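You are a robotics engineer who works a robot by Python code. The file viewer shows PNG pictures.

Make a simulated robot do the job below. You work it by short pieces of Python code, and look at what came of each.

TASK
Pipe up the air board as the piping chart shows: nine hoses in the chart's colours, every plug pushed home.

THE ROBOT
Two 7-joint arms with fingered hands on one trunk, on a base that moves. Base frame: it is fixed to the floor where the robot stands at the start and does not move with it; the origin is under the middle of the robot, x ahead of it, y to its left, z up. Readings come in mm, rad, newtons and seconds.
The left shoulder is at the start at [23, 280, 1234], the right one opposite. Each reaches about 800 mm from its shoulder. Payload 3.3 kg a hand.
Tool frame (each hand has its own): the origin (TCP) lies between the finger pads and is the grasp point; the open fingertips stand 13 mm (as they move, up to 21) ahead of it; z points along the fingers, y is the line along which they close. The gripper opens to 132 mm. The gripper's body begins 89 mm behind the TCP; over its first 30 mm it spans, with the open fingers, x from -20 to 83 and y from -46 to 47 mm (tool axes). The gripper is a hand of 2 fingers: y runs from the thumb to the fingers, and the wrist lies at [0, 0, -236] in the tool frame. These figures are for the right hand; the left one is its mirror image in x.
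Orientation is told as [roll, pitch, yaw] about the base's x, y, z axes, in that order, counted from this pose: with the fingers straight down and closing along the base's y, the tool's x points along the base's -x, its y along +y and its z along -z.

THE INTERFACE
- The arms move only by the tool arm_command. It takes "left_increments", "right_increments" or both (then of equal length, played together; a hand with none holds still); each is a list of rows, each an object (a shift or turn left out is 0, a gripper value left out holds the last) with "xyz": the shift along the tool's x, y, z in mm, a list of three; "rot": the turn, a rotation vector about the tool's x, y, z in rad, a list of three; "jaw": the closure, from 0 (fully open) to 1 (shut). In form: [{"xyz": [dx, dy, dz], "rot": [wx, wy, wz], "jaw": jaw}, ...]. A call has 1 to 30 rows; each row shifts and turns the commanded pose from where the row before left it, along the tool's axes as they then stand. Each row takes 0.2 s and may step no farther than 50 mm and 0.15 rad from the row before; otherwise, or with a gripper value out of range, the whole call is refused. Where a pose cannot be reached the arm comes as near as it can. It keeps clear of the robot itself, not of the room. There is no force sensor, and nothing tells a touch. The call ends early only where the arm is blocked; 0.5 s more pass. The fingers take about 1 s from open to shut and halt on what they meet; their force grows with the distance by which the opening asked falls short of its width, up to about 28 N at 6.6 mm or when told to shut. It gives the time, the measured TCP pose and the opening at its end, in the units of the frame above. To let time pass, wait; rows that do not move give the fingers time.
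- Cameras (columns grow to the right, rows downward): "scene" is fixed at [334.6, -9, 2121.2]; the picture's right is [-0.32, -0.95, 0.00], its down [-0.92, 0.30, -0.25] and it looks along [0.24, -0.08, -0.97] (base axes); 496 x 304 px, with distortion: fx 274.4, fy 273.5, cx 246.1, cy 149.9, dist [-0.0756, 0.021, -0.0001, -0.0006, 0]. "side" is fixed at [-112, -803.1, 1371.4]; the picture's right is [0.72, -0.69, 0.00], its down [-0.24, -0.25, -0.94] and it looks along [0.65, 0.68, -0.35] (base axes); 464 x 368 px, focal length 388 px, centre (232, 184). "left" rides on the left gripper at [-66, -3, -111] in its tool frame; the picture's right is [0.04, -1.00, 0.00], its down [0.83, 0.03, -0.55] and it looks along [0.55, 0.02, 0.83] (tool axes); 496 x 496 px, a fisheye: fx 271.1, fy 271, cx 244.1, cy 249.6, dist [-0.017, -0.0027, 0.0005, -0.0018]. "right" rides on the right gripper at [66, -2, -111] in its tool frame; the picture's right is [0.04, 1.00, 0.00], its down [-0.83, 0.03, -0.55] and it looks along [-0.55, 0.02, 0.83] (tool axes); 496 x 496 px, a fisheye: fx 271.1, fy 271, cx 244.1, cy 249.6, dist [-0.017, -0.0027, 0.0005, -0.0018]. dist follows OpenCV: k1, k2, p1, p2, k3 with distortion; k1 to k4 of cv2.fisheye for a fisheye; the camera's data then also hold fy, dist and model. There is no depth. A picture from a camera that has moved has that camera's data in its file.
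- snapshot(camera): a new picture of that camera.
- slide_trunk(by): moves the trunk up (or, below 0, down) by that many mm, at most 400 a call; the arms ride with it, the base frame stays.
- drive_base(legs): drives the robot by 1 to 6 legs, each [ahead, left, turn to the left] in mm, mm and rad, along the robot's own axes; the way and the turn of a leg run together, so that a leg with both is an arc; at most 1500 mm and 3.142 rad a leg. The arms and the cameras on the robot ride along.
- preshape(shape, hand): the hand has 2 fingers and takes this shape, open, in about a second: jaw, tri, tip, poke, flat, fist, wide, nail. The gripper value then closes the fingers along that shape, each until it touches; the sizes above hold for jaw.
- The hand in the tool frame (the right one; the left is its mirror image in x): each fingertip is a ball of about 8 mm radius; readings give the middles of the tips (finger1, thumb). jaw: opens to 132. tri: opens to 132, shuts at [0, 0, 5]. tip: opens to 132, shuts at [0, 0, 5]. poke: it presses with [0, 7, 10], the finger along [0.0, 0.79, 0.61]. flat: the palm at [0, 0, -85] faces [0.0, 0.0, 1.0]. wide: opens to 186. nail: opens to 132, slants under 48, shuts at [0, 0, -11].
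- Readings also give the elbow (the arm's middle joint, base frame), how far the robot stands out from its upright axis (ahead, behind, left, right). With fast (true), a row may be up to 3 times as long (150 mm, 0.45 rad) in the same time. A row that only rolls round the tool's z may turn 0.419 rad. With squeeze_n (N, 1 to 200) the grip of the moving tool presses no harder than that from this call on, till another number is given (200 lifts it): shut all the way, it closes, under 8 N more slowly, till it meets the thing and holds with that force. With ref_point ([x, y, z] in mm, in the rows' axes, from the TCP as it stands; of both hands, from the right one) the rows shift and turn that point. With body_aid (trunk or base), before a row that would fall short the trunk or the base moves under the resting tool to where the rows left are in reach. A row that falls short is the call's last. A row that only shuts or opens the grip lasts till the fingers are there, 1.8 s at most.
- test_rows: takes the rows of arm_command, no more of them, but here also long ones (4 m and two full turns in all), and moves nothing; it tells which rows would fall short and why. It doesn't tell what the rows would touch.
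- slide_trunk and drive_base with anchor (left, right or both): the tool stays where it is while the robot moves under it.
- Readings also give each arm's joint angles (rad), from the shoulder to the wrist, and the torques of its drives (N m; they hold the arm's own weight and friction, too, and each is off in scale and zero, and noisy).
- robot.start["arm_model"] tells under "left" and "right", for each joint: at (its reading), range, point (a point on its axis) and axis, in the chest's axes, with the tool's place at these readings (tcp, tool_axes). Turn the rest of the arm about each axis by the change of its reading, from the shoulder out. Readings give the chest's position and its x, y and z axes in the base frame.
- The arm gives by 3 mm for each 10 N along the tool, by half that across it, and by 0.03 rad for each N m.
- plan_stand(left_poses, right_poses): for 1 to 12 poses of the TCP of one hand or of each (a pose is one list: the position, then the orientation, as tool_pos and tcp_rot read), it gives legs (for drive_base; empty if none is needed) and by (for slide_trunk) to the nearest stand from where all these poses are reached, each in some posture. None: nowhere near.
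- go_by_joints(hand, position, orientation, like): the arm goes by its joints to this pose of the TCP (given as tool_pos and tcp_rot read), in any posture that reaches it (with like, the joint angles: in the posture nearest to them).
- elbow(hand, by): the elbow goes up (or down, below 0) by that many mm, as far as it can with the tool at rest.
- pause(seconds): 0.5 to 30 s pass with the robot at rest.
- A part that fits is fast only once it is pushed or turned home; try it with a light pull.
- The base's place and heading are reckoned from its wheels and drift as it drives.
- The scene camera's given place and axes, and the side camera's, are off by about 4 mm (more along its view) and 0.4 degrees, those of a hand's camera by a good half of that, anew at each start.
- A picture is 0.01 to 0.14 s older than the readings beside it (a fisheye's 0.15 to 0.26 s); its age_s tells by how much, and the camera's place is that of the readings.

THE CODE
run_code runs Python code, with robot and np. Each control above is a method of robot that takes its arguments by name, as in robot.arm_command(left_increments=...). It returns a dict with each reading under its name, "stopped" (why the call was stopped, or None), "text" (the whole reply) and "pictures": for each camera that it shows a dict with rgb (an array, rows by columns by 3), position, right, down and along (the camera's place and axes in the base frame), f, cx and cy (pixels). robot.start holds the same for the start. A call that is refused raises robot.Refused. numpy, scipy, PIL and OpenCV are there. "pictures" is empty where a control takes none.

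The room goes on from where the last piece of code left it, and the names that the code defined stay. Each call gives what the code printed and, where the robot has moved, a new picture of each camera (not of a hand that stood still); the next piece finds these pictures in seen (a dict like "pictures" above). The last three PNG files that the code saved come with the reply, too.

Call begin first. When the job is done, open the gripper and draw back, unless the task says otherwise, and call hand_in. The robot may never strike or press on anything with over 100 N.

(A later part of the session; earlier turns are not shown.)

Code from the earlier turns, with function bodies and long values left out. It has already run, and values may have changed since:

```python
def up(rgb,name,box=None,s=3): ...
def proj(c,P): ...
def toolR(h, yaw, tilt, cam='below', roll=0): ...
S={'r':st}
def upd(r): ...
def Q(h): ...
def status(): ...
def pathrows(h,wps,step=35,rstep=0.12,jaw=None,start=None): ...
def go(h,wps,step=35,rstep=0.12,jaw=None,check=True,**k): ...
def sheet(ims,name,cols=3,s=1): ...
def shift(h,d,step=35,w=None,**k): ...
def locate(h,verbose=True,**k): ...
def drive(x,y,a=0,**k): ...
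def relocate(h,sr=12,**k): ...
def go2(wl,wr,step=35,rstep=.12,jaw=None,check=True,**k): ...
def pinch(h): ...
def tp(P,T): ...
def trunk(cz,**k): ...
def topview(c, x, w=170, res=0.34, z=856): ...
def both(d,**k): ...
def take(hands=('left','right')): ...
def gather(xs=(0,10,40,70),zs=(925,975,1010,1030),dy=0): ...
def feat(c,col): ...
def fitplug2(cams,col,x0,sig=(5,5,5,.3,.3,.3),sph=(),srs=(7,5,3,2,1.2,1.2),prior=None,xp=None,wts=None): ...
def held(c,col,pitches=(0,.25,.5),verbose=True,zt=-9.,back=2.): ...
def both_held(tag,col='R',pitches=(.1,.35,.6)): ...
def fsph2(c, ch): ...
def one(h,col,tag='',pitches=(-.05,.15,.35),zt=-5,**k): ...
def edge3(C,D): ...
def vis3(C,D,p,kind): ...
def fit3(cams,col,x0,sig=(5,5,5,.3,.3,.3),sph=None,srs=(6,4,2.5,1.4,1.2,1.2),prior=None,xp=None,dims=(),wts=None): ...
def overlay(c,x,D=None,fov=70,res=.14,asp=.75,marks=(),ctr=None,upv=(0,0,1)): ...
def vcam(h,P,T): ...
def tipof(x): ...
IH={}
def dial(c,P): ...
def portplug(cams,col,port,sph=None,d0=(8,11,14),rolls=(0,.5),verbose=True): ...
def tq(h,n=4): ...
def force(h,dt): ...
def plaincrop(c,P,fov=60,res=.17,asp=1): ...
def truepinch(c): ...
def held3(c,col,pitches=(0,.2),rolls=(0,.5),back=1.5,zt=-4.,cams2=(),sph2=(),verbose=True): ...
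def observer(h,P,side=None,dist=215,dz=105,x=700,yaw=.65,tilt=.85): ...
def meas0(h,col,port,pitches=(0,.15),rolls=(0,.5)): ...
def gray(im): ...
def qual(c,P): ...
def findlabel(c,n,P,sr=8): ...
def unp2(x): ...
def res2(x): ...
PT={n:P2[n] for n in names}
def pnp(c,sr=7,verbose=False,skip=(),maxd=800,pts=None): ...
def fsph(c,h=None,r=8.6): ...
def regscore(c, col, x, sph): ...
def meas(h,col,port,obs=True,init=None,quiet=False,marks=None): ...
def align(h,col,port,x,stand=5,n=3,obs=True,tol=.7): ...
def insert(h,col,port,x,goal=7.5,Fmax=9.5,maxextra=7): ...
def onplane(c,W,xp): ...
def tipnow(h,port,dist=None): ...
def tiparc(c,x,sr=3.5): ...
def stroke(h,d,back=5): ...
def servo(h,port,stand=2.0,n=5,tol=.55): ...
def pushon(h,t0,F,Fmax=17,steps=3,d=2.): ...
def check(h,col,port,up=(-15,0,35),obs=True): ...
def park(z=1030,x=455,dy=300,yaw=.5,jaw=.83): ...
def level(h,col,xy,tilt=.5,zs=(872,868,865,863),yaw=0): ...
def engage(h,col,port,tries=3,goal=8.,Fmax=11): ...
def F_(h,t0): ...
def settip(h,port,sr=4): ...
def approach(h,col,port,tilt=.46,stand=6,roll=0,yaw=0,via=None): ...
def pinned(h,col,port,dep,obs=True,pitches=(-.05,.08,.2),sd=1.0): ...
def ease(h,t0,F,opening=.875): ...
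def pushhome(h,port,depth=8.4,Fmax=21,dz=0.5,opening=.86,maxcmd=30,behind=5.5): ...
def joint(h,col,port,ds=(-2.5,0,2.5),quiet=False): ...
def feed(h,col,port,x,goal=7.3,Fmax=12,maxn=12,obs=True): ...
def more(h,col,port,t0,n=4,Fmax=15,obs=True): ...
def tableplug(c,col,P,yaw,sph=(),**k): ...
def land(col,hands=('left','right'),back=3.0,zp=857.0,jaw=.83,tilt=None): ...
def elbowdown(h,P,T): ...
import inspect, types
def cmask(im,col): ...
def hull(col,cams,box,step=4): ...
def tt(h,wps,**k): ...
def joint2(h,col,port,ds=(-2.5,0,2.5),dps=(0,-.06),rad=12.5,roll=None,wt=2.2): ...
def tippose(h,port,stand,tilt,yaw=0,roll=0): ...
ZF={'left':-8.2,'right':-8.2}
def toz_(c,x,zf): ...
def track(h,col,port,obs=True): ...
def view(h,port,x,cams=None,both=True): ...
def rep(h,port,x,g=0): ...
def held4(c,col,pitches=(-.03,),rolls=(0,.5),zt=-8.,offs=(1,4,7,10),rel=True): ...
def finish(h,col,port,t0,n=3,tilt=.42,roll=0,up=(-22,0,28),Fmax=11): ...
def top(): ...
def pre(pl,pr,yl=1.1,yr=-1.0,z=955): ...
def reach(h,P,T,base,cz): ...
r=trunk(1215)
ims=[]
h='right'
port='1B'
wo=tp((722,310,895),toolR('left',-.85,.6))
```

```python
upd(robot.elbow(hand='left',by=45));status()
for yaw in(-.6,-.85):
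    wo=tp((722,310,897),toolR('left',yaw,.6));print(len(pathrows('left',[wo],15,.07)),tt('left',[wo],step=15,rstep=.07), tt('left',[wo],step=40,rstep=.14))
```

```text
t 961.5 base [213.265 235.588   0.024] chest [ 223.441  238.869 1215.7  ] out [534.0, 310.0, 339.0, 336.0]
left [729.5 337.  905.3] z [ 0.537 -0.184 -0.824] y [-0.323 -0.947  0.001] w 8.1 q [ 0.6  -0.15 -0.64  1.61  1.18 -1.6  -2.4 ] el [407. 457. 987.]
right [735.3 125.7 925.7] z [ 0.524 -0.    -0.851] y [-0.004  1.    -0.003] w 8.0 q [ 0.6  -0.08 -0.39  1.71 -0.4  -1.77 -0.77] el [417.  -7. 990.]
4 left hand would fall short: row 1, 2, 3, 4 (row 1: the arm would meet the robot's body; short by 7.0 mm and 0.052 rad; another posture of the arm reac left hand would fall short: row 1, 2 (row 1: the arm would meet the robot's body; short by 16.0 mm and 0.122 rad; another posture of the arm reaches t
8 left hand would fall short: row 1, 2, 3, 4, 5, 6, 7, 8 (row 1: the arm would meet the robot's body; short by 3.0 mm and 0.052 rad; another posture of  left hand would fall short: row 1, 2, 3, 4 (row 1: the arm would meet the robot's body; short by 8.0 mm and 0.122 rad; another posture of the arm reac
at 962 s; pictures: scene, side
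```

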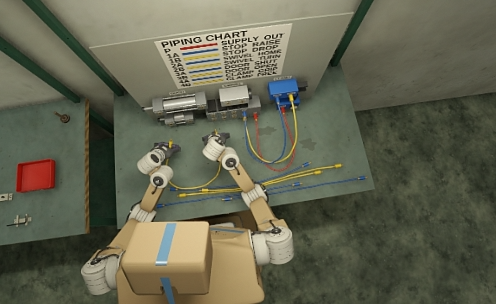

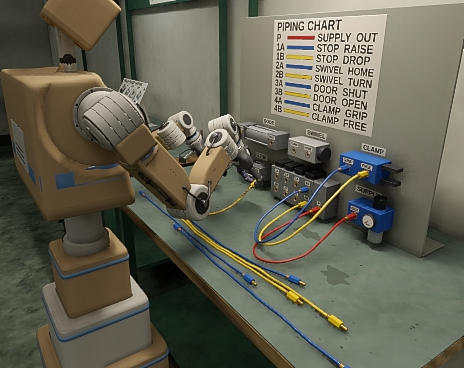

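```python
upd(robot.elbow(hand='left',by=-20))
h='right';port='1B';wo=tp((755,385,903),toolR('left',-.27,.62));print(proj(vcam('left',*wo),np.array([PT[port]-[65,0,0],PT[port]-[25,0,0],PT[port]])))
go2([wo,None],[tp((750,126,905),toolR(h,0,.4)),tippose(h,port,22,.22)],step=15,rstep=.07)
x,ims=joint2(h,'Y',port,ds=(-4,-2,0,2,4),roll=0);sheet(ims,'a.png',2);status()
```

```text
[[  4.015 273.249]
 [ 32.469 283.679]
 [ 49.088 289.281]]
right tip-port [-22.5  -0.6  -2.1] yaw -0.01 pitch 0.22 roll 0.05 inhand [-0.5  0.4 -8.5] good 112 [89, 50] alt [(111, [-0.0, -0.0, 0.1]), (106, [0.0, 0.0, -0.0])] marks 7 4
t 965.6 base [213.265 235.588   0.024] chest [ 223.817  237.921 1215.2  ] out [570.0, 310.0, 340.0, 341.0]
left [758.5 382.8 895.1] z [ 0.56  -0.153 -0.814] y [-0.267 -0.964 -0.002] w 8.1 q [ 0.51 -0.16 -0.33  1.63  0.52 -1.51 -2.03] el [393. 464. 977.]
right [776.3 126.7 875.9] z [ 0.217 -0.002 -0.976] y [ 0.007  1.    -0.   ] w 7.5 q [ 0.89 -0.2  -0.2   1.   -0.34 -1.68 -0.92] el [ 473.   21. 1052.]
at 966 s; pictures: scene, right, left, side, a.png
```

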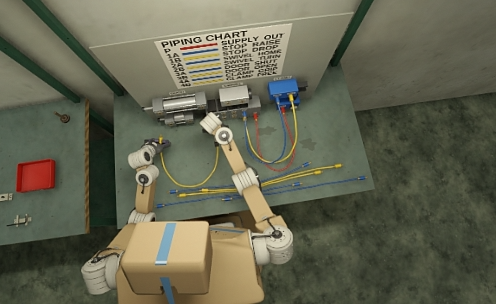

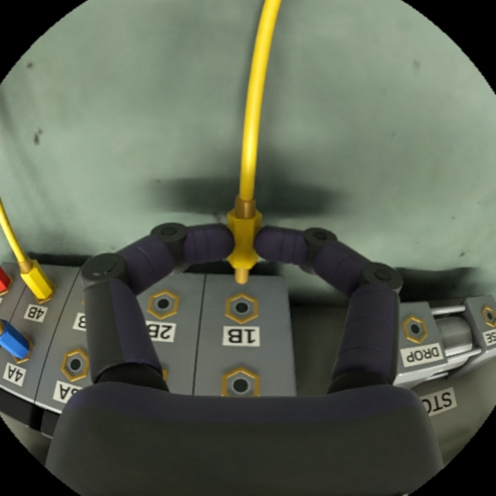

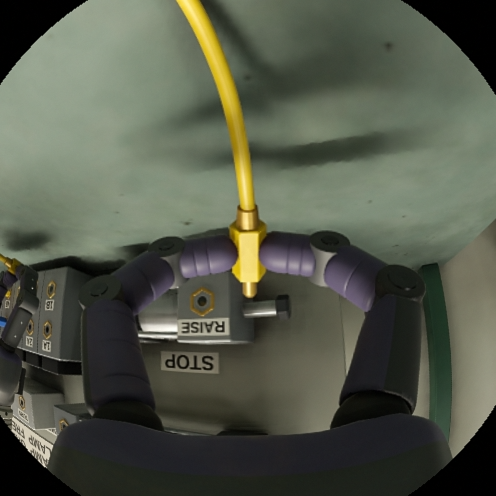

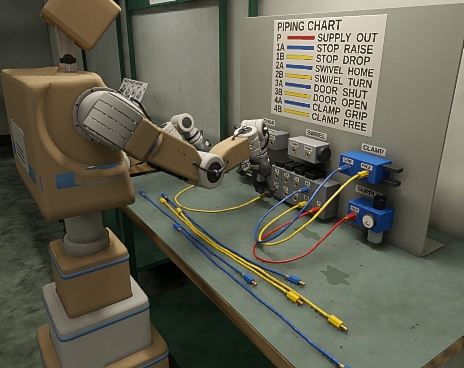

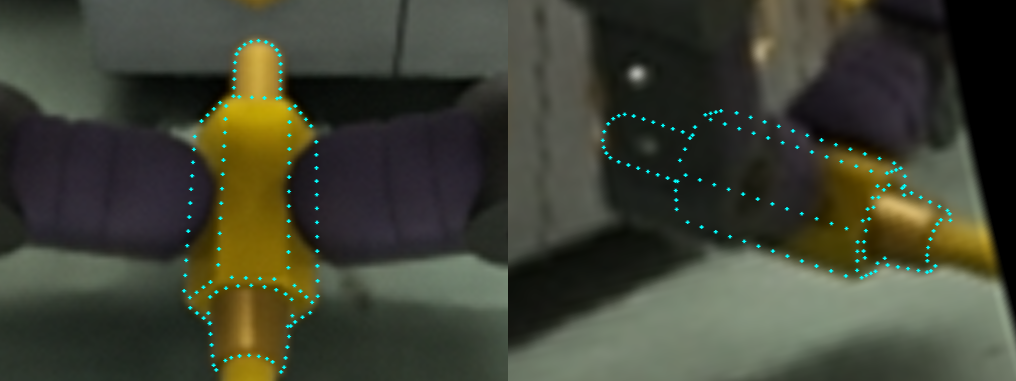

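```python
def feed(h,col,port,x,goal=7.3,Fmax=12,maxn=15,obs=False):
    t0=None;F=np.zeros(3)
    for i in range(maxn):
        t=tipof(x)-PT[port];m=x[:3]-PT[port]
        if t[0]<-1 and (t[0]<-4 or np.hypot(t[1],t[2])>.8) and i<4:
            d=-(t+[2.2,0,0]);stroke(h,d*([1,.9,.9] if i<1 else [1,.55,.55]),back=4 if t[0]>-4.5 else 0);t0=None
        else:
            if t0 is None: t0=np.array(S['r'][h+'_joint torques'])
            e=t[1:] if t[0]<1.5 else m[1:];lat=np.clip(-e*(.7 if t[0]>=1.5 else .5),-2.5,2.5)*(np.abs(e)>.4)
            r=shift(h,[2.3 if (F[0]<5 or np.abs(e).max()<1.5) else 0,*lat],1.2)
        x,cams,g=track(h,col,port,obs);F=F_(h,t0) if t0 is not None else np.zeros(3);t=tipof(x)-PT[port]
        print(' tip',t.round(1),'mid',(x[:3]-PT[port])[1:].round(1),'yaw %.2f pitch %.2f'%(x[3],x[4]),'ih',IH[h][0].round(1),'g %.0f'%g,'F',F.round(1),'w',S['r'][h+'_gripper_width'],'q4 %.2f'%Q(h)[3])
        if t[0]>goal or F[0]>Fmax or (F[0]>7 and t[0]<1.5) or Q(h)[3]<.3: break
    return x,t0,F,cams
h='right';port='1B';ZF[h]=-8.3
shift(h,-(tipof(x)-PT[port])-[9,0,0],4)
x,cams,g=track(h,'Y',port,obs=False);rep(h,port,x,g);ims=view(h,port,x,cams)
x,t0,F,cams=feed(h,'Y',port,x);ims+=view(h,port,x,cams);sheet(ims,'a.png',2)
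```

```text
right tip [-9.7 -0.8  1.9] ypr [-0.01  0.23  0.05] ih [-0.4  0.5 -8.3] g 44 w 7.5
 tip [-1.8  0.5 -0.3] mid [ 0.9 -6.2] yaw -0.01 pitch 0.22 ih [-0.4  0.4 -8.3] g 41 F [0. 0. 0.] w 7.5 q4 0.81
 tip [-0.3 -0.1  0.6] mid [ 0.2 -6.1] yaw -0.01 pitch 0.25 ih [-0.4  0.5 -8.3] g 49 F [-0.3  0.6  0.9] w 7.5 q4 0.79
 tip [1.5 0.1 1.6] mid [ 0.5 -7. ] yaw -0.02 pitch 0.32 ih [-0.5  0.6 -8.3] g 42 F [ 2.2  0.8 -1. ] w 7.0 q4 0.75
 tip [ 1.5 -0.   2.8] mid [ 0.5 -7.4] yaw -0.02 pitch 0.39 ih [-0.4  0.4 -8.3] g 32 F [7.6 0.4 0.2] w 7.0 q4 0.72
at 974 s; pictures: scene, right, side, a.png
```

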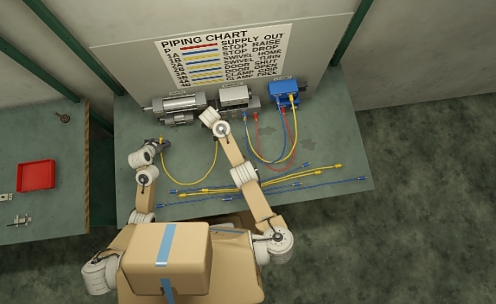

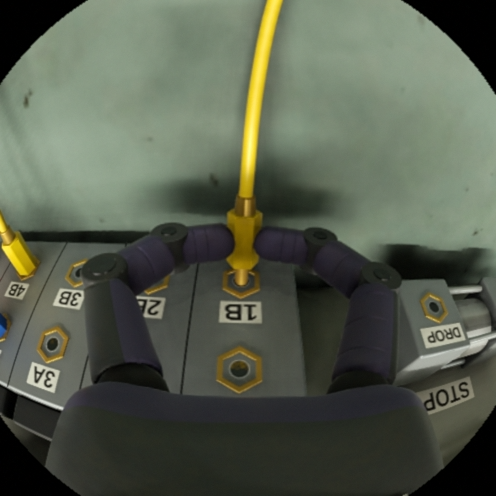

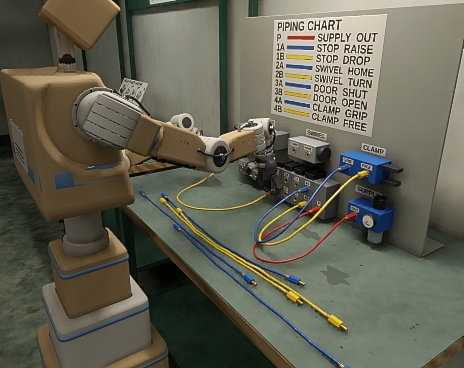

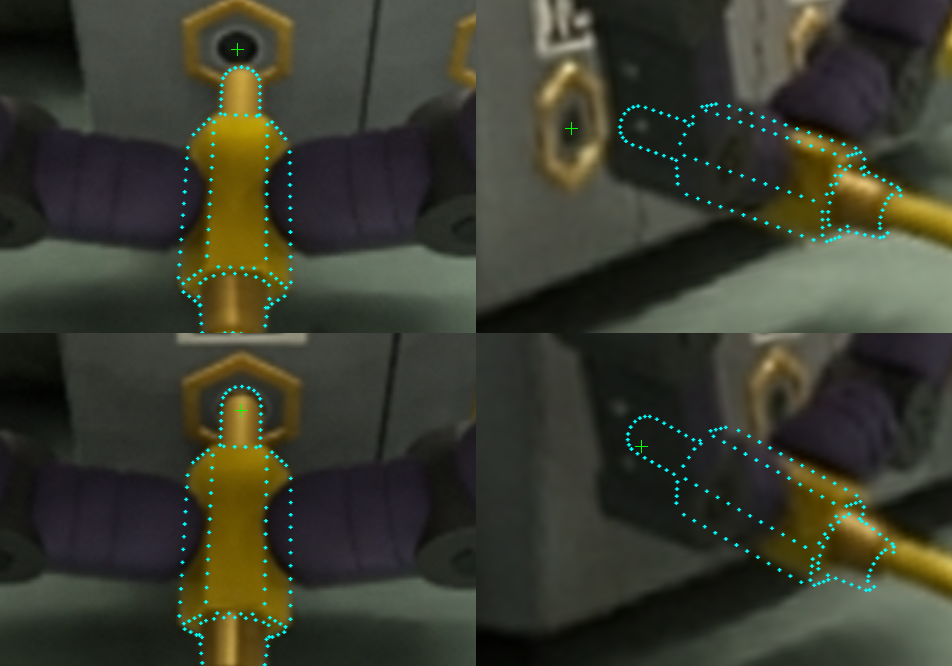

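```python
def feed2(h,col,port,x,t0,F,goal=7.3,Fmax=12,maxn=12,obs=False):
    for i in range(maxn):
        t=tipof(x)-PT[port];e=(x[:3]-PT[port])[1:];lat=np.clip(-e*.7,-2.5,2.5)*(np.abs(e)>.4);big=np.abs(e).max()>2.0
        dx=(0 if F[0]>4.5 else 1.2) if big else 2.2
        shift(h,[dx,*lat],1.2)
        x,cams,g=track(h,col,port,obs);F=F_(h,t0);t=tipof(x)-PT[port]
        print(' tip',t.round(1),'mid',(x[:3]-PT[port])[1:].round(1),'yaw %.2f pitch %.2f'%(x[3],x[4]),'ih',IH[h][0].round(1),'g %.0f'%g,'F',F.round(1),'w',S['r'][h+'_gripper_width'],'q4 %.2f'%Q(h)[3])
        if t[0]>goal or F[0]>Fmax or t[2]>4 or Q(h)[3]<.3: break
    return x,F,cams
x,F,cams=feed2(h,'Y',port,x,t0,F);sheet(view(h,port,x,cams),'a.png',2)
```

```text
tip [ 2.2 -0.   1.6] mid [ 0.5 -6.6] yaw -0.02 pitch 0.31 ih [-0.4  0.4 -8.3] g 41 F [5.8 0.4 2. ] w 7.1 q4 0.73
 tip [ 2.8 -0.1  1.9] mid [ 0.2 -5.3] yaw -0.01 pitch 0.27 ih [-0.2  0.7 -8.3] g 35 F [ 6.9 -2.3  4.5] w 6.5 q4 0.72
 tip [ 3.  -0.1  2.4] mid [ 0.  -3.7] yaw -0.01 pitch 0.23 ih [-0.1  0.6 -8.3] g 33 F [ 4.7 -2.   7. ] w 5.2 q4 0.73
 tip [3.9 0.  1.3] mid [-0.1 -1.4] yaw 0.00 pitch 0.10 ih [ 0.1  0.6 -8.3] g 43 F [ 3.4 -0.8  8.8] w 5.3 q4 0.73
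 tip [ 7.  -0.   3.6] mid [-0.3  1.2] yaw 0.01 pitch 0.09 ih [-0.6  0.7 -8.3] g 35 F [ 1.9 -1.9  8.4] w 5.2 q4 0.72
 tip [ 8.1 -0.1  1.3] mid [-0.5  0.3] yaw 0.01 pitch 0.04 ih [ 0.3  0.7 -8.3] g 34 F [ 6.6 -2.5  6.1] w 5.3 q4 0.68
at 982 s; pictures: scene, right, side, a.png
```

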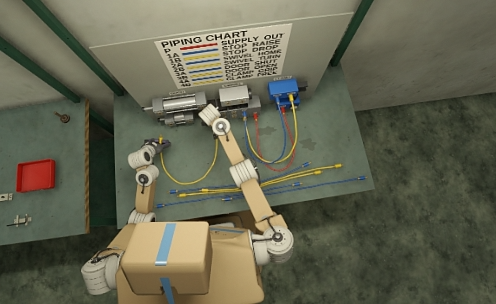

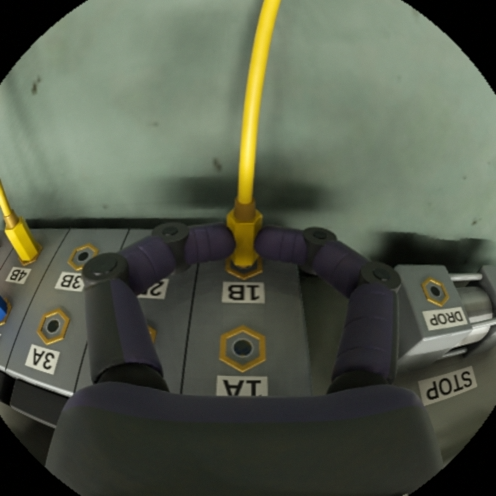

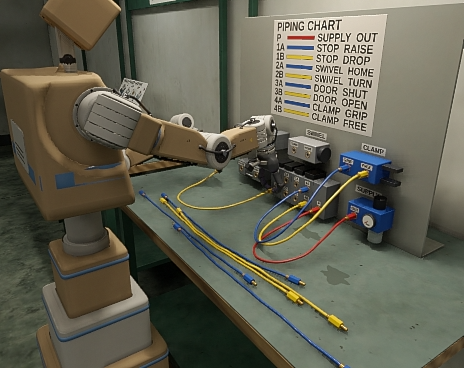

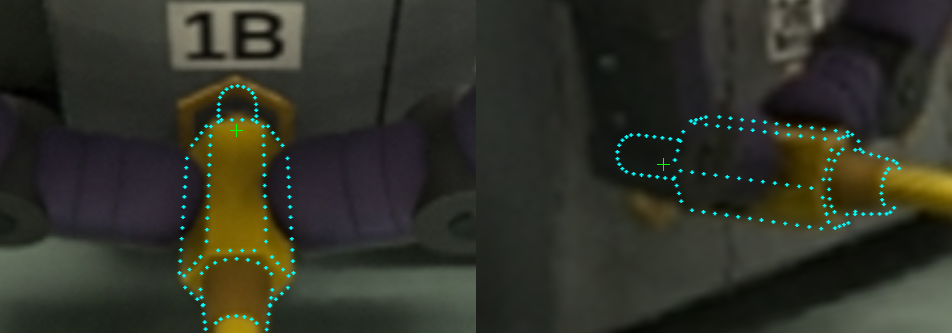

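```python
ims=finish('right','Y','1B',t0,n=2,up=(-25,0,35));sheet(ims,'a.png',3);status()
```

```text
tip [9.1 0.1 1.1] mid [-0.2  0.2] ih [ 0.3  0.7 -8.3] g 36 F [ 8.1 -1.   6.2] w 5.3
 tip [11.6  0.2  1.3] mid [-0.1  0.4] ih [ 0.6  0.7 -8.3] g 38 F [ 6.8 -0.9  6.2] w 5.3
 eased F [ 1.7 -1.3  8. ]
1B depth 12.9 [-14.3  -0.2  -0.4] [ 0.02  0.02 -0.04] good 39 [76] alt [(39, np.float64(13.2)), (34, np.float64(17.1)), (29, np.float64(10.0))]
at [-35.2   0.    0.3] marks 7
 cmd 4 [-32.9  -2.3   0.7] F [8.4 0.9 1.2] w 0.4
 cmd 6.5 [-32.8  -2.3   0.4] F [14.6  1.1  1.7] w 0.5
 cmd 9.0 [-32.8  -2.1   0.3] F [16.8  2.6  2.8] w 0.1
 cmd 10.5 [-32.7  -2.4   0.1] F [19.2  3.7  2.4] w 0.2
 cmd 12.0 [-32.6  -2.1  -0.1] F [23.   4.6  2.8] w 0.8
 eased F [9.1 3.9 3.9]
1B depth 13.2 [-13.9  -0.3   0.2] [ 0.04  0.03 -0.07] good 111 [81, 86] alt [(98, np.float64(12.6)), (96, np.float64(13.1)), (84, np.float64(12.7))]
t 1009.0 base [213.265 235.588   0.024] chest [ 224.551  238.36  1214.3  ] out [564.0, 310.0, 340.0, 340.0]
left [759.8 383.8 894.2] z [ 0.561 -0.152 -0.814] y [-0.266 -0.964 -0.003] w 8.0 q [ 0.5  -0.16 -0.33  1.63  0.52 -1.51 -2.03] el [390. 460. 975.]
right [765.  131.8 919.3] z [ 0.407  0.001 -0.913] y [-0.002  1.     0.   ] w 19.1 q [ 0.75 -0.16 -0.29  1.4  -0.38 -1.76 -0.86] el [ 450.   16. 1023.]
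at 1009 s; pictures: scene, right, side, a.png
```

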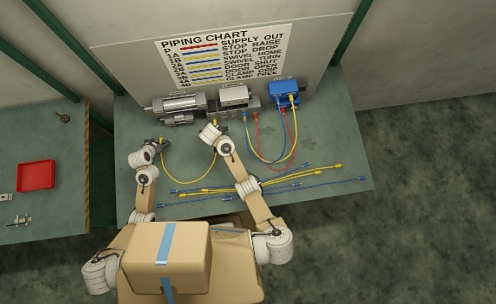

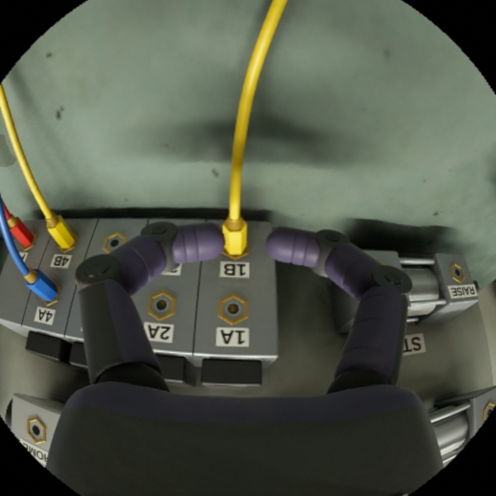

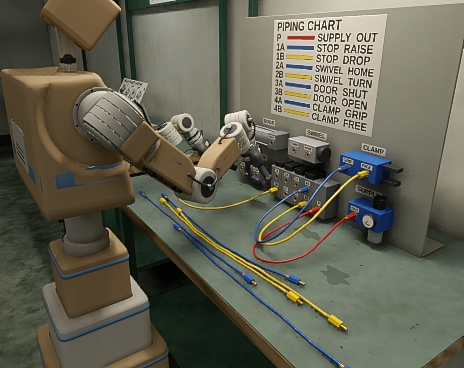

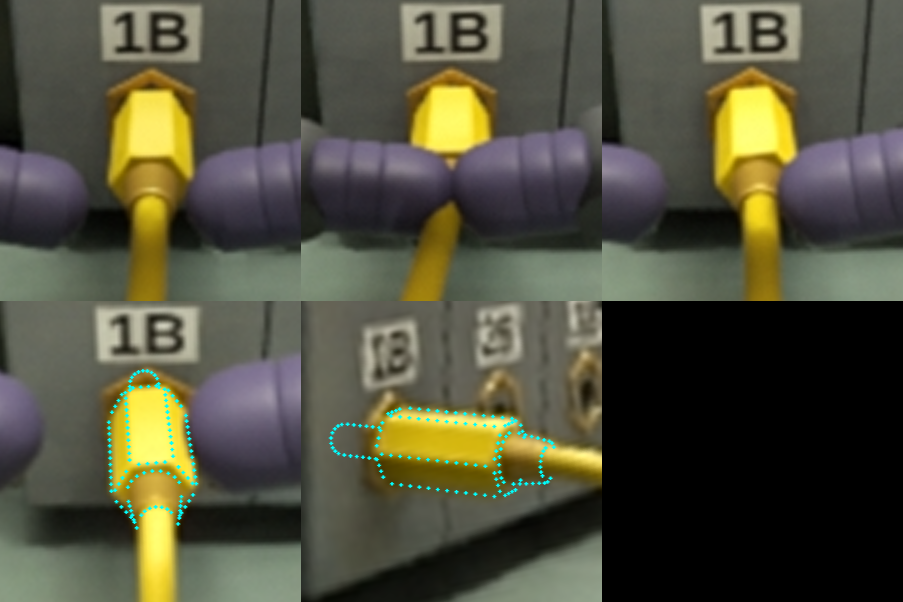

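```python
src=inspect.getsource(pushhome).replace("lat=np.clip(-(p[1:]-[0,dz])*.5,-.7,.7)*(np.abs(p[1:]-[0,dz])>.7)","lat=np.clip(-F[1:]/[4,5],-.6,.6)*(np.abs(F[1:])>2.5)")
print('lat=np.clip(-F' in src);exec(src)
for cz in(1260,1240): print(cz,reach('left',(808,240,911),toolR('left',0,.18),(218,20,0),cz))
go2([tp((745,330,930),toolR('left',0,.55)),tp((745,240,930),toolR('left',0,.55))],[tp((735,125,970),toolR('right',0,.62)),tp((735,20,990),toolR('right',0,.7))],step=20,rstep=.07)
r=drive(216,120,0,anchor='both');print(r['text'][-60:]);status()
```

```text
True
1260 (np.float64(0.4), [1.11, 0.0, -0.15, 0.47, -0.66, -1.37, -0.83])
1240 (np.float64(0.41), [1.14, 0.01, -0.13, 0.47, -0.77, -1.4, -0.74])
Traceback (most recent call last):
  File "code153", line 4, in <module>
    go2([tp((745,330,930),toolR('left',0,.55)),tp((745,240,930),toolR('left',0,.55))],[tp((735,125,970),toolR('right',0,.62)),tp((735,20,990),toolR('right',0,.7))],step=20,rstep=.07)
    ~~~^^^^^^^^^^^^^^^^^^^^^^^^^^^^^^^^^^^^^^^^^^^^^^^^^^^^^^^^^^^^^^^^^^^^^^^^^^^^^^^^^^^^^^^^^^^^^^^^^^^^^^^^^^^^^^^^^^^^^^^^^^^^^^^^^^^^^^^^^^^^^^^^^^^^^^^^^^^^^^^^^^^^^^^^^^^^^^^
  File "code22", line 17, in go2
    if 'every row is in reach' not in t['text']: raise RuntimeError('test: '+t['text'])
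                                                 ^^^^^^^^^^^^^^^^^^^^^^^^^^^^^^^^^^^^^^
RuntimeError: test: left hand would fall short: row 10 (row 10: the arm would meet the robot's body; short by 8.0 mm and 0.0 rad; another posture of the arm reaches the last pose; with body_aid the robot looks for a place from which the rows are in reach)
left fingertips at the last pose, as now bent (base frame): [[769.0, 93.0, 931.0], [773.0, 117.0, 932.0]]
right fingertips at the last pose, as now bent (base frame): [[726.0, -95.0, 990.0], [720.0, -130.0, 990.0]]
at 1009 s; pictures: scene, side
```

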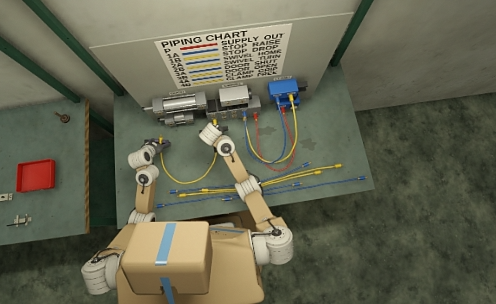

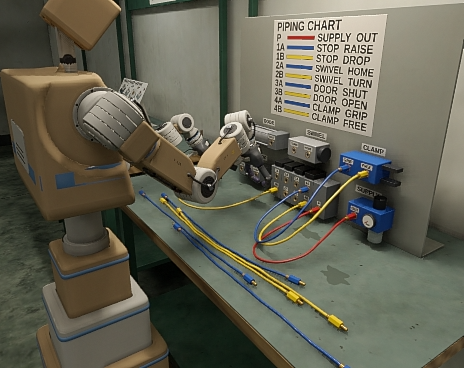

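```python
go2([tp((740,415,925),toolR('left',0,.55))],[tp((735,125,985),toolR('right',0,.65))],step=20,rstep=.07)
trunk(1245);drive(217,60,0);relocate('left');status()
h='left';port='DROP';c=locate(h,verbose=False);x=held4(c,'Y',offs=(0,3),pitches=(0,),rolls=(0,),zt=-8.2)
go(h,[tp((755,240,925),toolR(h,0,.4)),tippose(h,port,20,.2)],step=15,rstep=.07)
x,cams,g=track(h,'Y',port,obs=False);rep(h,port,x,g);sheet(view(h,port,x,cams),'a.png',2);status()
```

```text
pnp ['LTURN', 'TURN', 'RAISE', 'L4B', '2A', 'L3A', '3A', 'L1B', 'L2B', '2B', 'L3B', '3B'] dp [-0.8  -2.15  0.42] dr [ 0.1 -0.6  1.1] rms 0.05
t 1014.2 base [218.006  64.695  -0.008] chest [ 225.672   64.472 1245.7  ] out [543.0, 310.0, 338.0, 336.0]
left [754.3 226.1 947.1] z [ 0.524 -0.018 -0.851] y [-0.033 -0.999  0.   ] w 7.7 q [ 0.57 -0.   -0.4   1.7   0.08 -1.7  -1.28] el [ 420.  332. 1014.]
right [ 743.2  -63.9 1005.8] z [ 0.602 -0.014 -0.798] y [0.024 1.    0.001] w 19.0 q [ 0.64 -0.08 -0.4   1.79 -0.38 -1.82 -0.79] el [ 422. -185. 1026.]
left tilt 0.55 plug [751.25 227.7  955.16  -0.05   0.56   0.12] inhand [ 1.5 -1.7 -8.2] good 61 alt [(59, 0.56)] w 7.7
left tip [-20.8  -0.3   0.5] ypr [-0.01  0.2   0.  ] ih [ 1.5 -1.8 -8.2] g 45 w 7.7
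t 1017.5 base [218.006  64.695  -0.008] chest [ 226.199   64.365 1245.7  ] out [566.0, 310.0, 338.0, 336.0]
left [776.4 239.2 898.3] z [ 0.197  0.001 -0.98 ] y [-0.    -1.    -0.001] w 7.7 q [ 0.83 -0.13 -0.2   1.1   0.04 -1.72 -1.38] el [ 470.  301. 1071.]
right [ 743.3  -63.9 1005.8] z [ 0.602 -0.014 -0.798] y [0.024 1.    0.001] w 19.0 q [ 0.64 -0.08 -0.4   1.79 -0.38 -1.83 -0.79] el [ 422. -185. 1026.]
at 1017 s; pictures: scene, right, left, side, a.png
```

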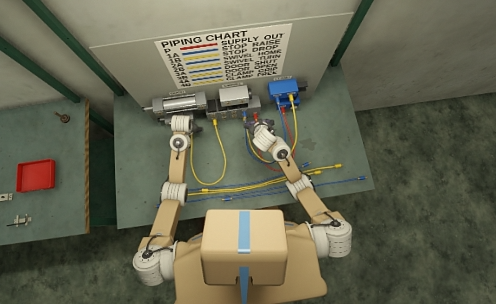

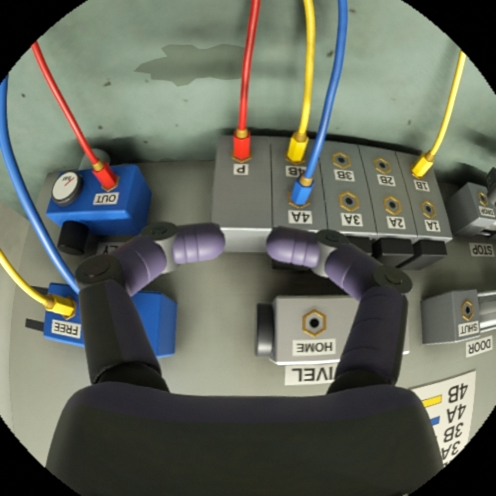

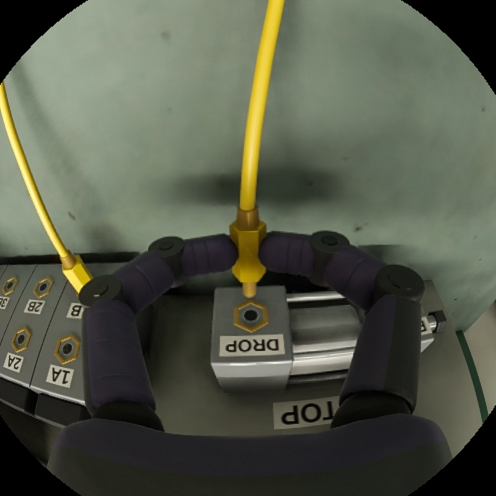

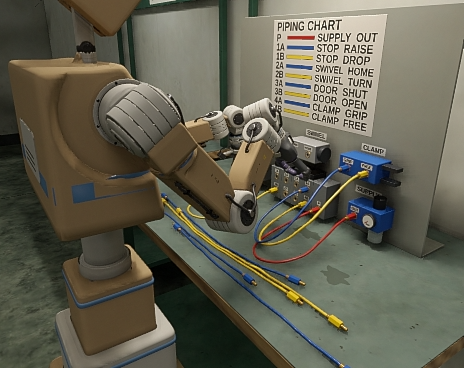

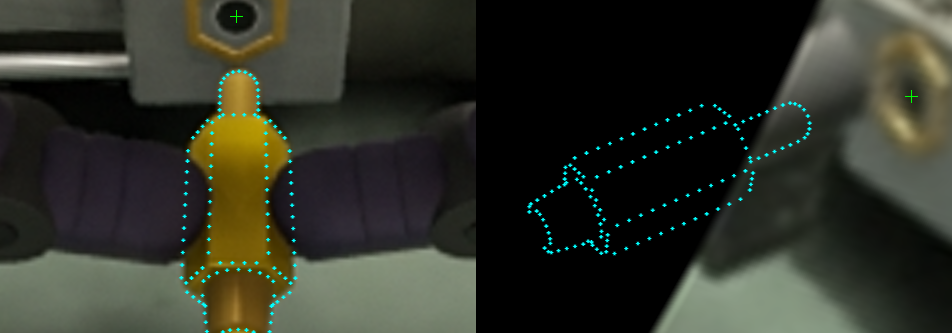

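```python
go('right',[tp((750,-40,985),toolR('right',.33,.68))],step=20,rstep=.07)
go(h,[tippose(h,port,9,.22)],step=5,rstep=.03,check=False)
x,cams,g=track(h,'Y',port,obs=False);rep(h,port,x,g);ims=view(h,port,x,cams);co=locate('right',verbose=False)
sheet(ims,'a.png',2);up(plaincrop(co,(790,240,1040),260,.5),'b.png',None,1)
```

```text
left tip [-9.4 -1.9 -1.6] ypr [-0.01  0.23 -0.01] ih [ 1.3 -1.8 -8.2] g 46 w 7.7
at 1023 s; pictures: scene, right, left, side, a.png, b.png
```

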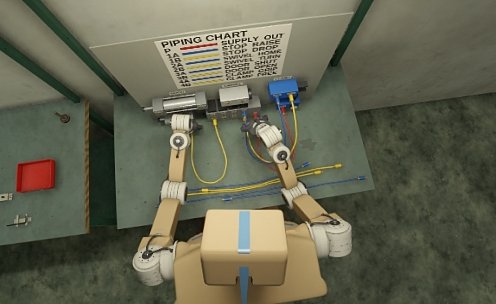

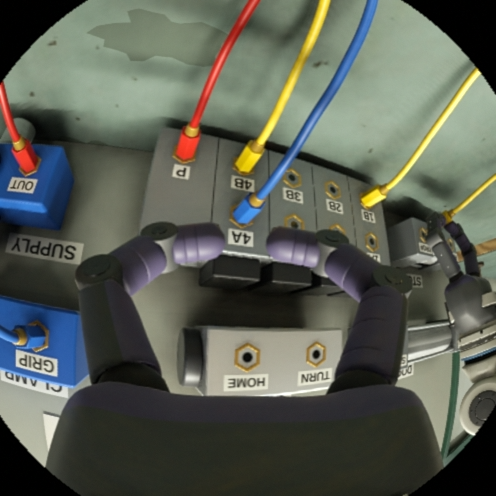

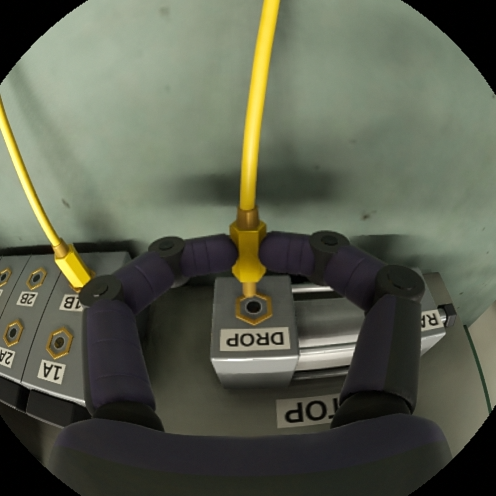

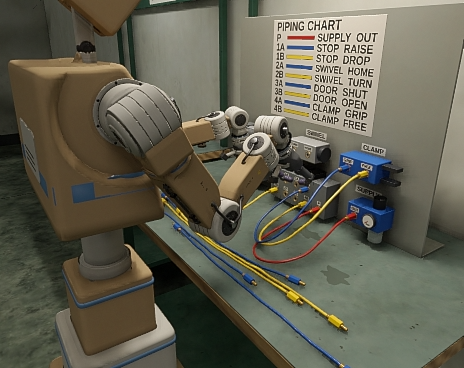

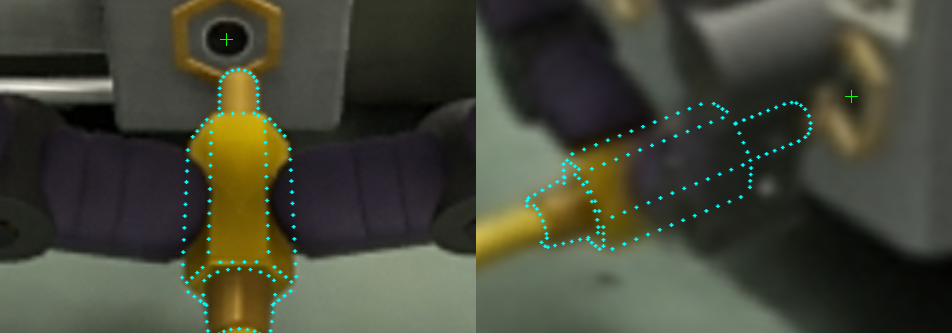

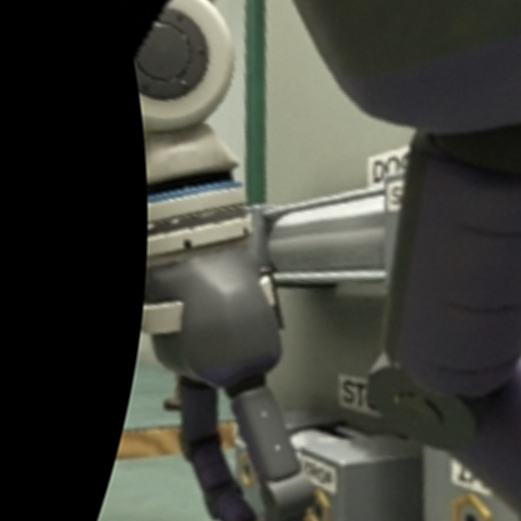

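```python
def mouth(h,col,port,x,obs=False):
    t0=None;F=np.zeros(3)
    for i in range(9):
        t=tipof(x)-PT[port]
        if t[0]<-1 and (t[0]<-4 or np.hypot(t[1],t[2])>.8) and i<4:
            d=-(t+[2.2,0,0]);stroke(h,d*([1,.9,.9] if i<1 else [1,.55,.55]),back=4 if t[0]>-4.5 else 0);t0=None
        else:
            if t0 is None: t0=np.array(S['r'][h+'_joint torques'])
            e=t[1:];lat=np.clip(-e*.5,-1,1)*(np.abs(e)>.4)*(t[0]<-.5);shift(h,[2.0,*lat],1.2)
        x,cams,g=track(h,col,port,obs);F=F_(h,t0) if t0 is not None else np.zeros(3);t=tipof(x)-PT[port]
        print(' tip',t.round(1),'mid',(x[:3]-PT[port])[1:].round(1),'yaw %.2f pitch %.2f'%(x[3],x[4]),'ih',IH[h][0].round(1),'g %.0f'%g,'F',F.round(1),'w',S['r'][h+'_gripper_width'],'q4 %.2f'%Q(h)[3])
        if t0 is not None and (t[0]>1.2 or F[0]>3): break
    return x,t0,F,cams,(t[0]>.8 and abs(t[1])<1 and -1.5<t[2]<2.3)
def plugin(h,col,port,x):
    x,t0,F,cams,ok=mouth(h,col,port,x);ims=view(h,port,x,cams)
    if ok: print(' in the mouth');x,F,cams=feed2(h,col,port,x,t0,F);ims+=view(h,port,x,cams)
    sheet(ims,'a.png',2);return x,t0,F
go(h,[tippose(h,port,9,.17)],step=5,rstep=.03,check=False);x,cams,g=track(h,'Y',port,obs=False);rep(h,port,x,g)
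x,t0,F=plugin(h,'Y',port,x)
```

```text
left tip [-9.6 -0.3  0.6] ypr [-0.02  0.17 -0.03] ih [ 1.4 -1.8 -8.2] g 46 w 7.7
 tip [-2.  -0.2  1.8] mid [ 0.2 -3.1] yaw -0.01 pitch 0.18 ih [ 1.6 -1.8 -8.2] g 46 F [0. 0. 0.] w 7.7 q4 0.88
 tip [-2.8  0.   1. ] mid [ 0.5 -3.9] yaw -0.02 pitch 0.18 ih [ 1.5 -1.9 -8.2] g 41 F [0. 0. 0.] w 7.7 q4 0.89
 tip [-2.4 -0.  -1.9] mid [ 0.3 -6.3] yaw -0.01 pitch 0.16 ih [ 1.3 -1.8 -8.2] g 48 F [0. 0. 0.] w 7.7 q4 0.87
 tip [-1.8  0.4 -0.5] mid [ 0.8 -4.9] yaw -0.02 pitch 0.16 ih [ 1.3 -1.8 -8.2] g 43 F [0. 0. 0.] w 7.7 q4 0.87
 tip [-1.1  0.5 -0.4] mid [ 0.8 -5.9] yaw -0.01 pitch 0.20 ih [ 1.4 -1.7 -8.2] g 40 F [ 5.3 -0.5  0.9] w 7.4 q4 0.85
at 1034 s; pictures: scene, left, side, a.png
```

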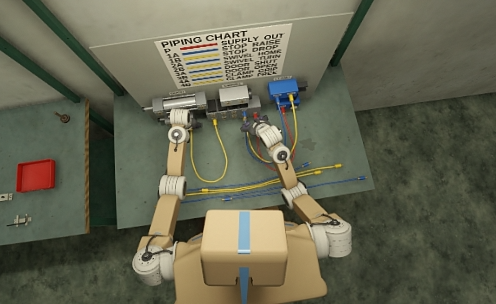

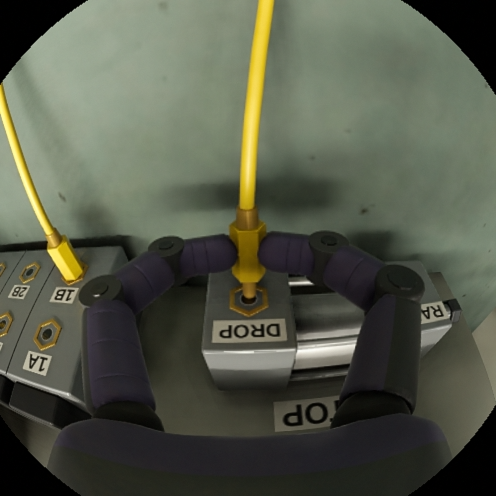

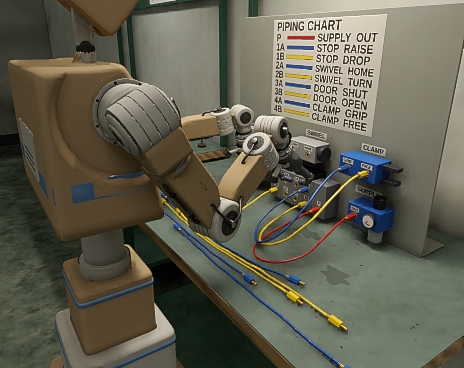

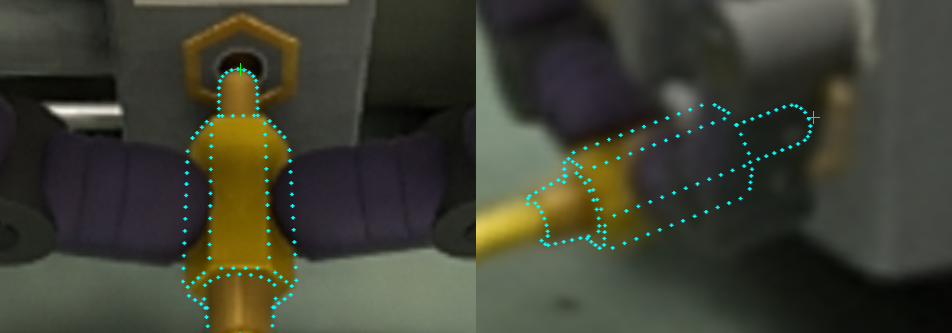

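```python
shift(h,[-5,0,1.5],2);ZF[h]=-7.0
x,cams,g=track(h,'Y',port,obs=False);rep(h,port,x,g)
x,t0,F=plugin(h,'Y',port,x)
```

```text
left tip [-4.1  0.5  2. ] ypr [-0.01  0.21 -0.01] ih [ 2.1 -1.8 -7. ] g 49 w 7.4
 tip [-2.  -1.2 -0.3] mid [-0.8 -5.9] yaw -0.01 pitch 0.21 ih [ 2.1 -1.8 -7. ] g 46 F [0. 0. 0.] w 7.4 q4 0.88
 tip [-3.2  0.2  0.4] mid [ 0.6 -5.2] yaw -0.02 pitch 0.21 ih [ 2.1 -1.8 -7. ] g 50 F [0. 0. 0.] w 7.4 q4 0.90
 tip [-0.5  0.3 -0.1] mid [ 0.8 -5.7] yaw -0.02 pitch 0.21 ih [ 2.  -1.8 -7. ] g 47 F [ 0.5 -0.4 -1. ] w 7.4 q4 0.87
 tip [-0.2  0.6 -1.4] mid [ 1.  -6.9] yaw -0.02 pitch 0.20 ih [ 2.2 -1.7 -7. ] g 43 F [ 5.6 -0.2  1.7] w 7.3 q4 0.85
at 1043 s; pictures: scene, side, a.png
```

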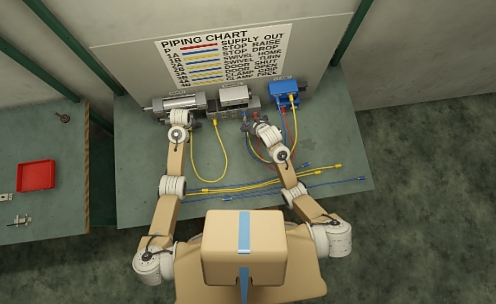

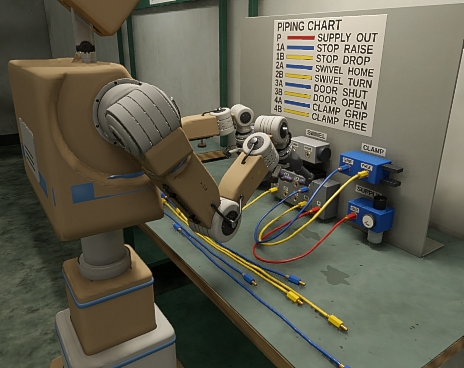

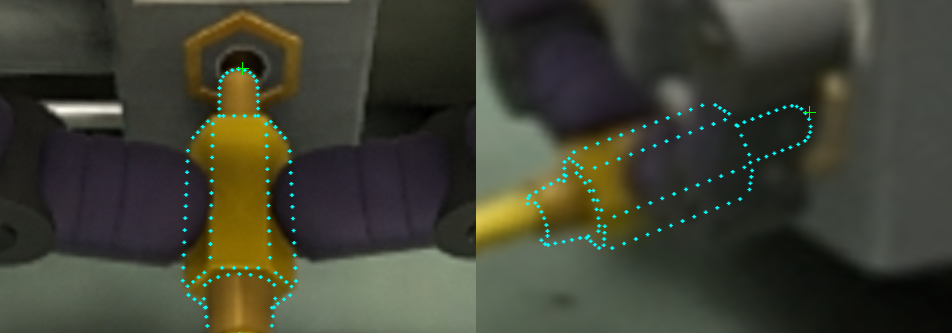

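```python
for d in([-.7,-.5,1.5],[0,0,1.5]):
    shift(h,d,1.2);x,cams,g=track(h,'Y',port,obs=False);F=F_(h,t0);rep(h,port,x,g);print(F)
sheet(view(h,port,x,cams),'a.png',2)
```

```text
left tip [1.5 0.6 1.4] ypr [-0.02  0.21  0.01] ih [ 2.1 -1.7 -7. ] g 43 w 7.5
[0.051 0.026 0.269]
left tip [1.4 0.4 2.1] ypr [-0.02  0.19  0.01] ih [ 2.1 -1.8 -7. ] g 42 w 7.5
[0.711 0.546 1.676]
at 1046 s; pictures: scene, left, side, a.png
```

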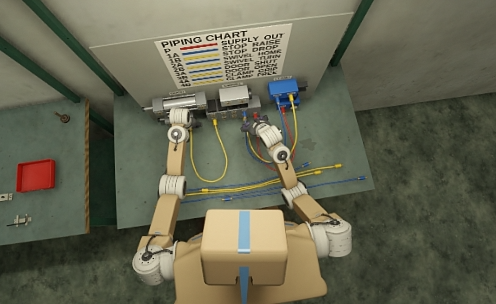

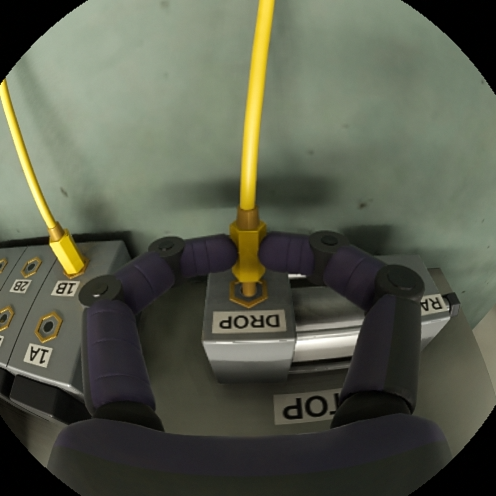

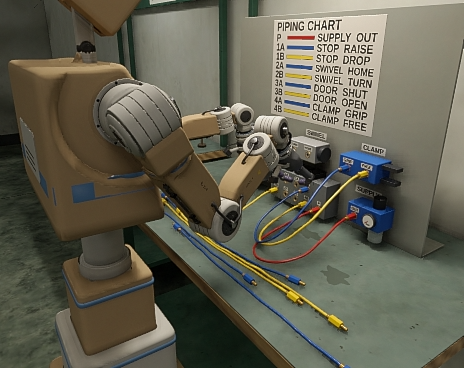

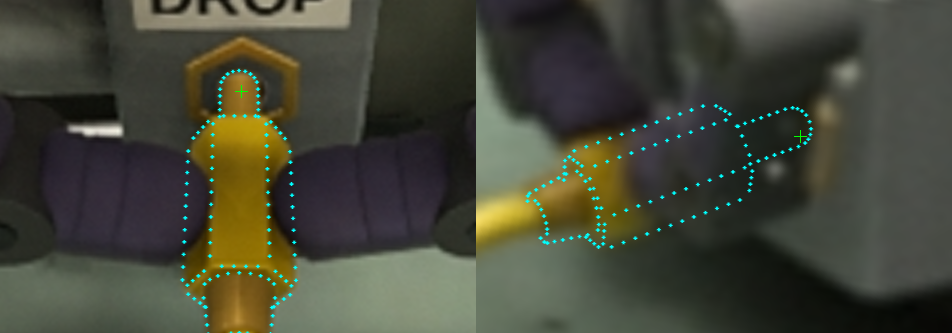

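```python
shift(h,[2,0,0],1.2);x,cams,g=track(h,'Y',port,obs=False);F=F_(h,t0);rep(h,port,x,g);print(F)
x,F,cams=feed2(h,'Y',port,x,t0,F);sheet(view(h,port,x,cams),'a.png',2)
```

```text
left tip [ 2.6 -0.1  0.8] ypr [-0.02  0.15 -0.02] ih [ 1.9 -1.8 -7. ] g 41 w 7.3
[1.336 0.044 1.774]
 tip [ 3.4 -0.1  0.8] mid [ 0.5 -2.4] yaw -0.02 pitch 0.12 ih [ 1.8 -1.9 -7. ] g 36 F [ 3.  -0.4  4.7] w 6.8 q4 0.83
 tip [4.5 0.1 0.6] mid [ 0.3 -0.5] yaw -0.00 pitch 0.04 ih [ 1.9 -2.  -7. ] g 36 F [3.8 0.1 5. ] w 6.6 q4 0.82
 tip [ 6.7 -0.1  0.6] mid [-0.5 -0. ] yaw 0.01 pitch 0.02 ih [ 1.7 -2.  -7. ] g 37 F [ 2.7 -1.2  5.2] w 6.1 q4 0.79
 tip [8.3 0.2 0.7] mid [-0.2  0.2] yaw 0.02 pitch 0.02 ih [ 1.8 -2.  -7. ] g 36 F [7.3 0.6 6.3] w 6.1 q4 0.76
at 1053 s; pictures: scene, left, side, a.png
```

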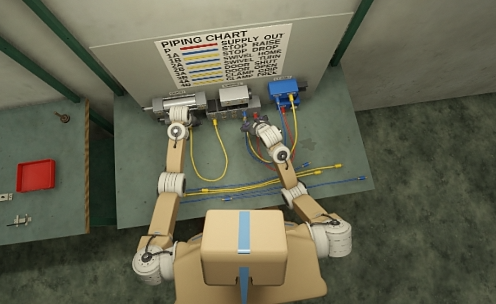

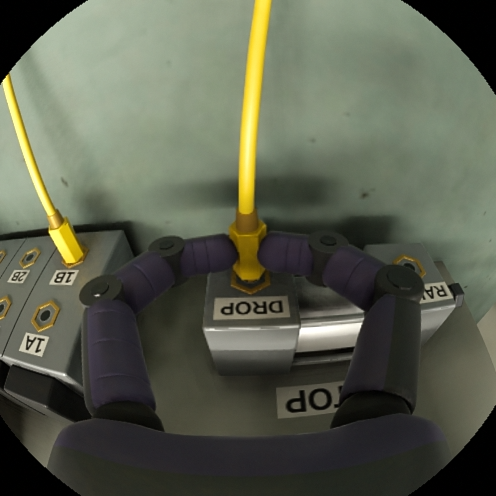

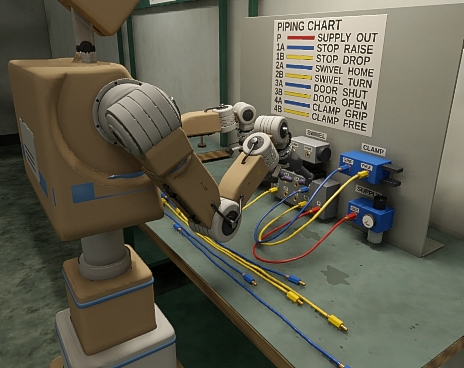

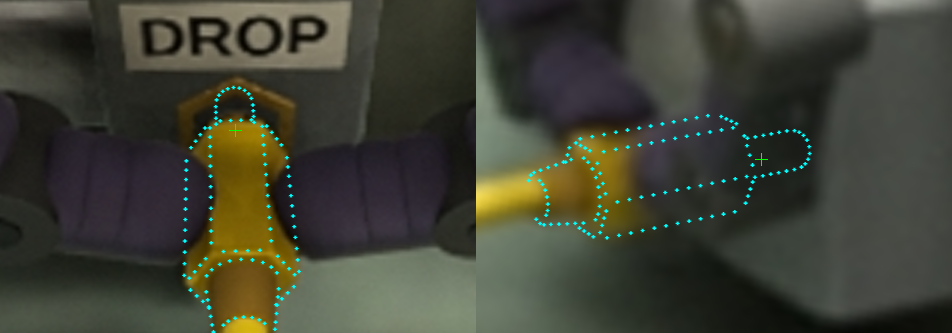

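```python
ims=finish('left','Y','DROP',t0,n=2,up=(-25,0,35));sheet(ims,'a.png',3);status()
```

```text
tip [9.1 0.1 0.8] mid [-0.3  0. ] ih [ 1.7 -2.  -7. ] g 35 F [ 9.7 -0.2  6.2] w 6.1
 tip [10.7  0.2  1.2] mid [-0.3  0.1] ih [ 1.5 -2.  -7. ] g 36 F [ 9.4 -0.4  6.3] w 6.0
 eased F [-2.   0.8  6.2]
DROP depth 12.0 [-15.2  -0.1  -0.2] [ 0.    0.02 -0.05] good 44 [76] alt [(32, np.float64(9.3)), (32, np.float64(8.3)), (31, np.float64(4.8))]
at [-33.8   0.1   0.1] marks 6
 cmd 4 [-31.9   0.4  -0.7] F [10.  -0.3  1.6] w 6.5
 cmd 6.5 [-31.7   0.4  -0.3] F [14.  -0.2  2.3] w 5.8
 cmd 9.0 [-31.6   0.3  -0.6] F [21.5 -0.9  2.1] w 5.9
 eased F [3.8 0.8 4. ]
DROP depth 13.3 [-13.8   0.4   0.9] [-0.02  0.03  0.  ] good 105 [89, 84] alt [(92, np.float64(11.9)), (68, np.float64(13.1)), (59, np.float64(11.7))]
t 1074.3 base [218.006  64.695  -0.008] chest [ 225.244   63.479 1246.6  ] out [560.0, 310.0, 335.0, 340.0]
left [763.7 241.  937.1] z [ 0.408  0.009 -0.913] y [ 0.004 -1.    -0.008] w 19.2 q [ 0.65 -0.05 -0.3   1.54  0.02 -1.76 -1.28] el [ 435.  316. 1029.]
right [758.6 -38.9 977.5] z [ 0.598  0.201 -0.776] y [-0.326  0.945 -0.006] w 19.0 q [ 0.53 -0.17 -0.27  1.74 -0.13 -1.6  -1.48] el [ 397. -159. 1010.]
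at 1074 s; pictures: scene, left, side, a.png
```

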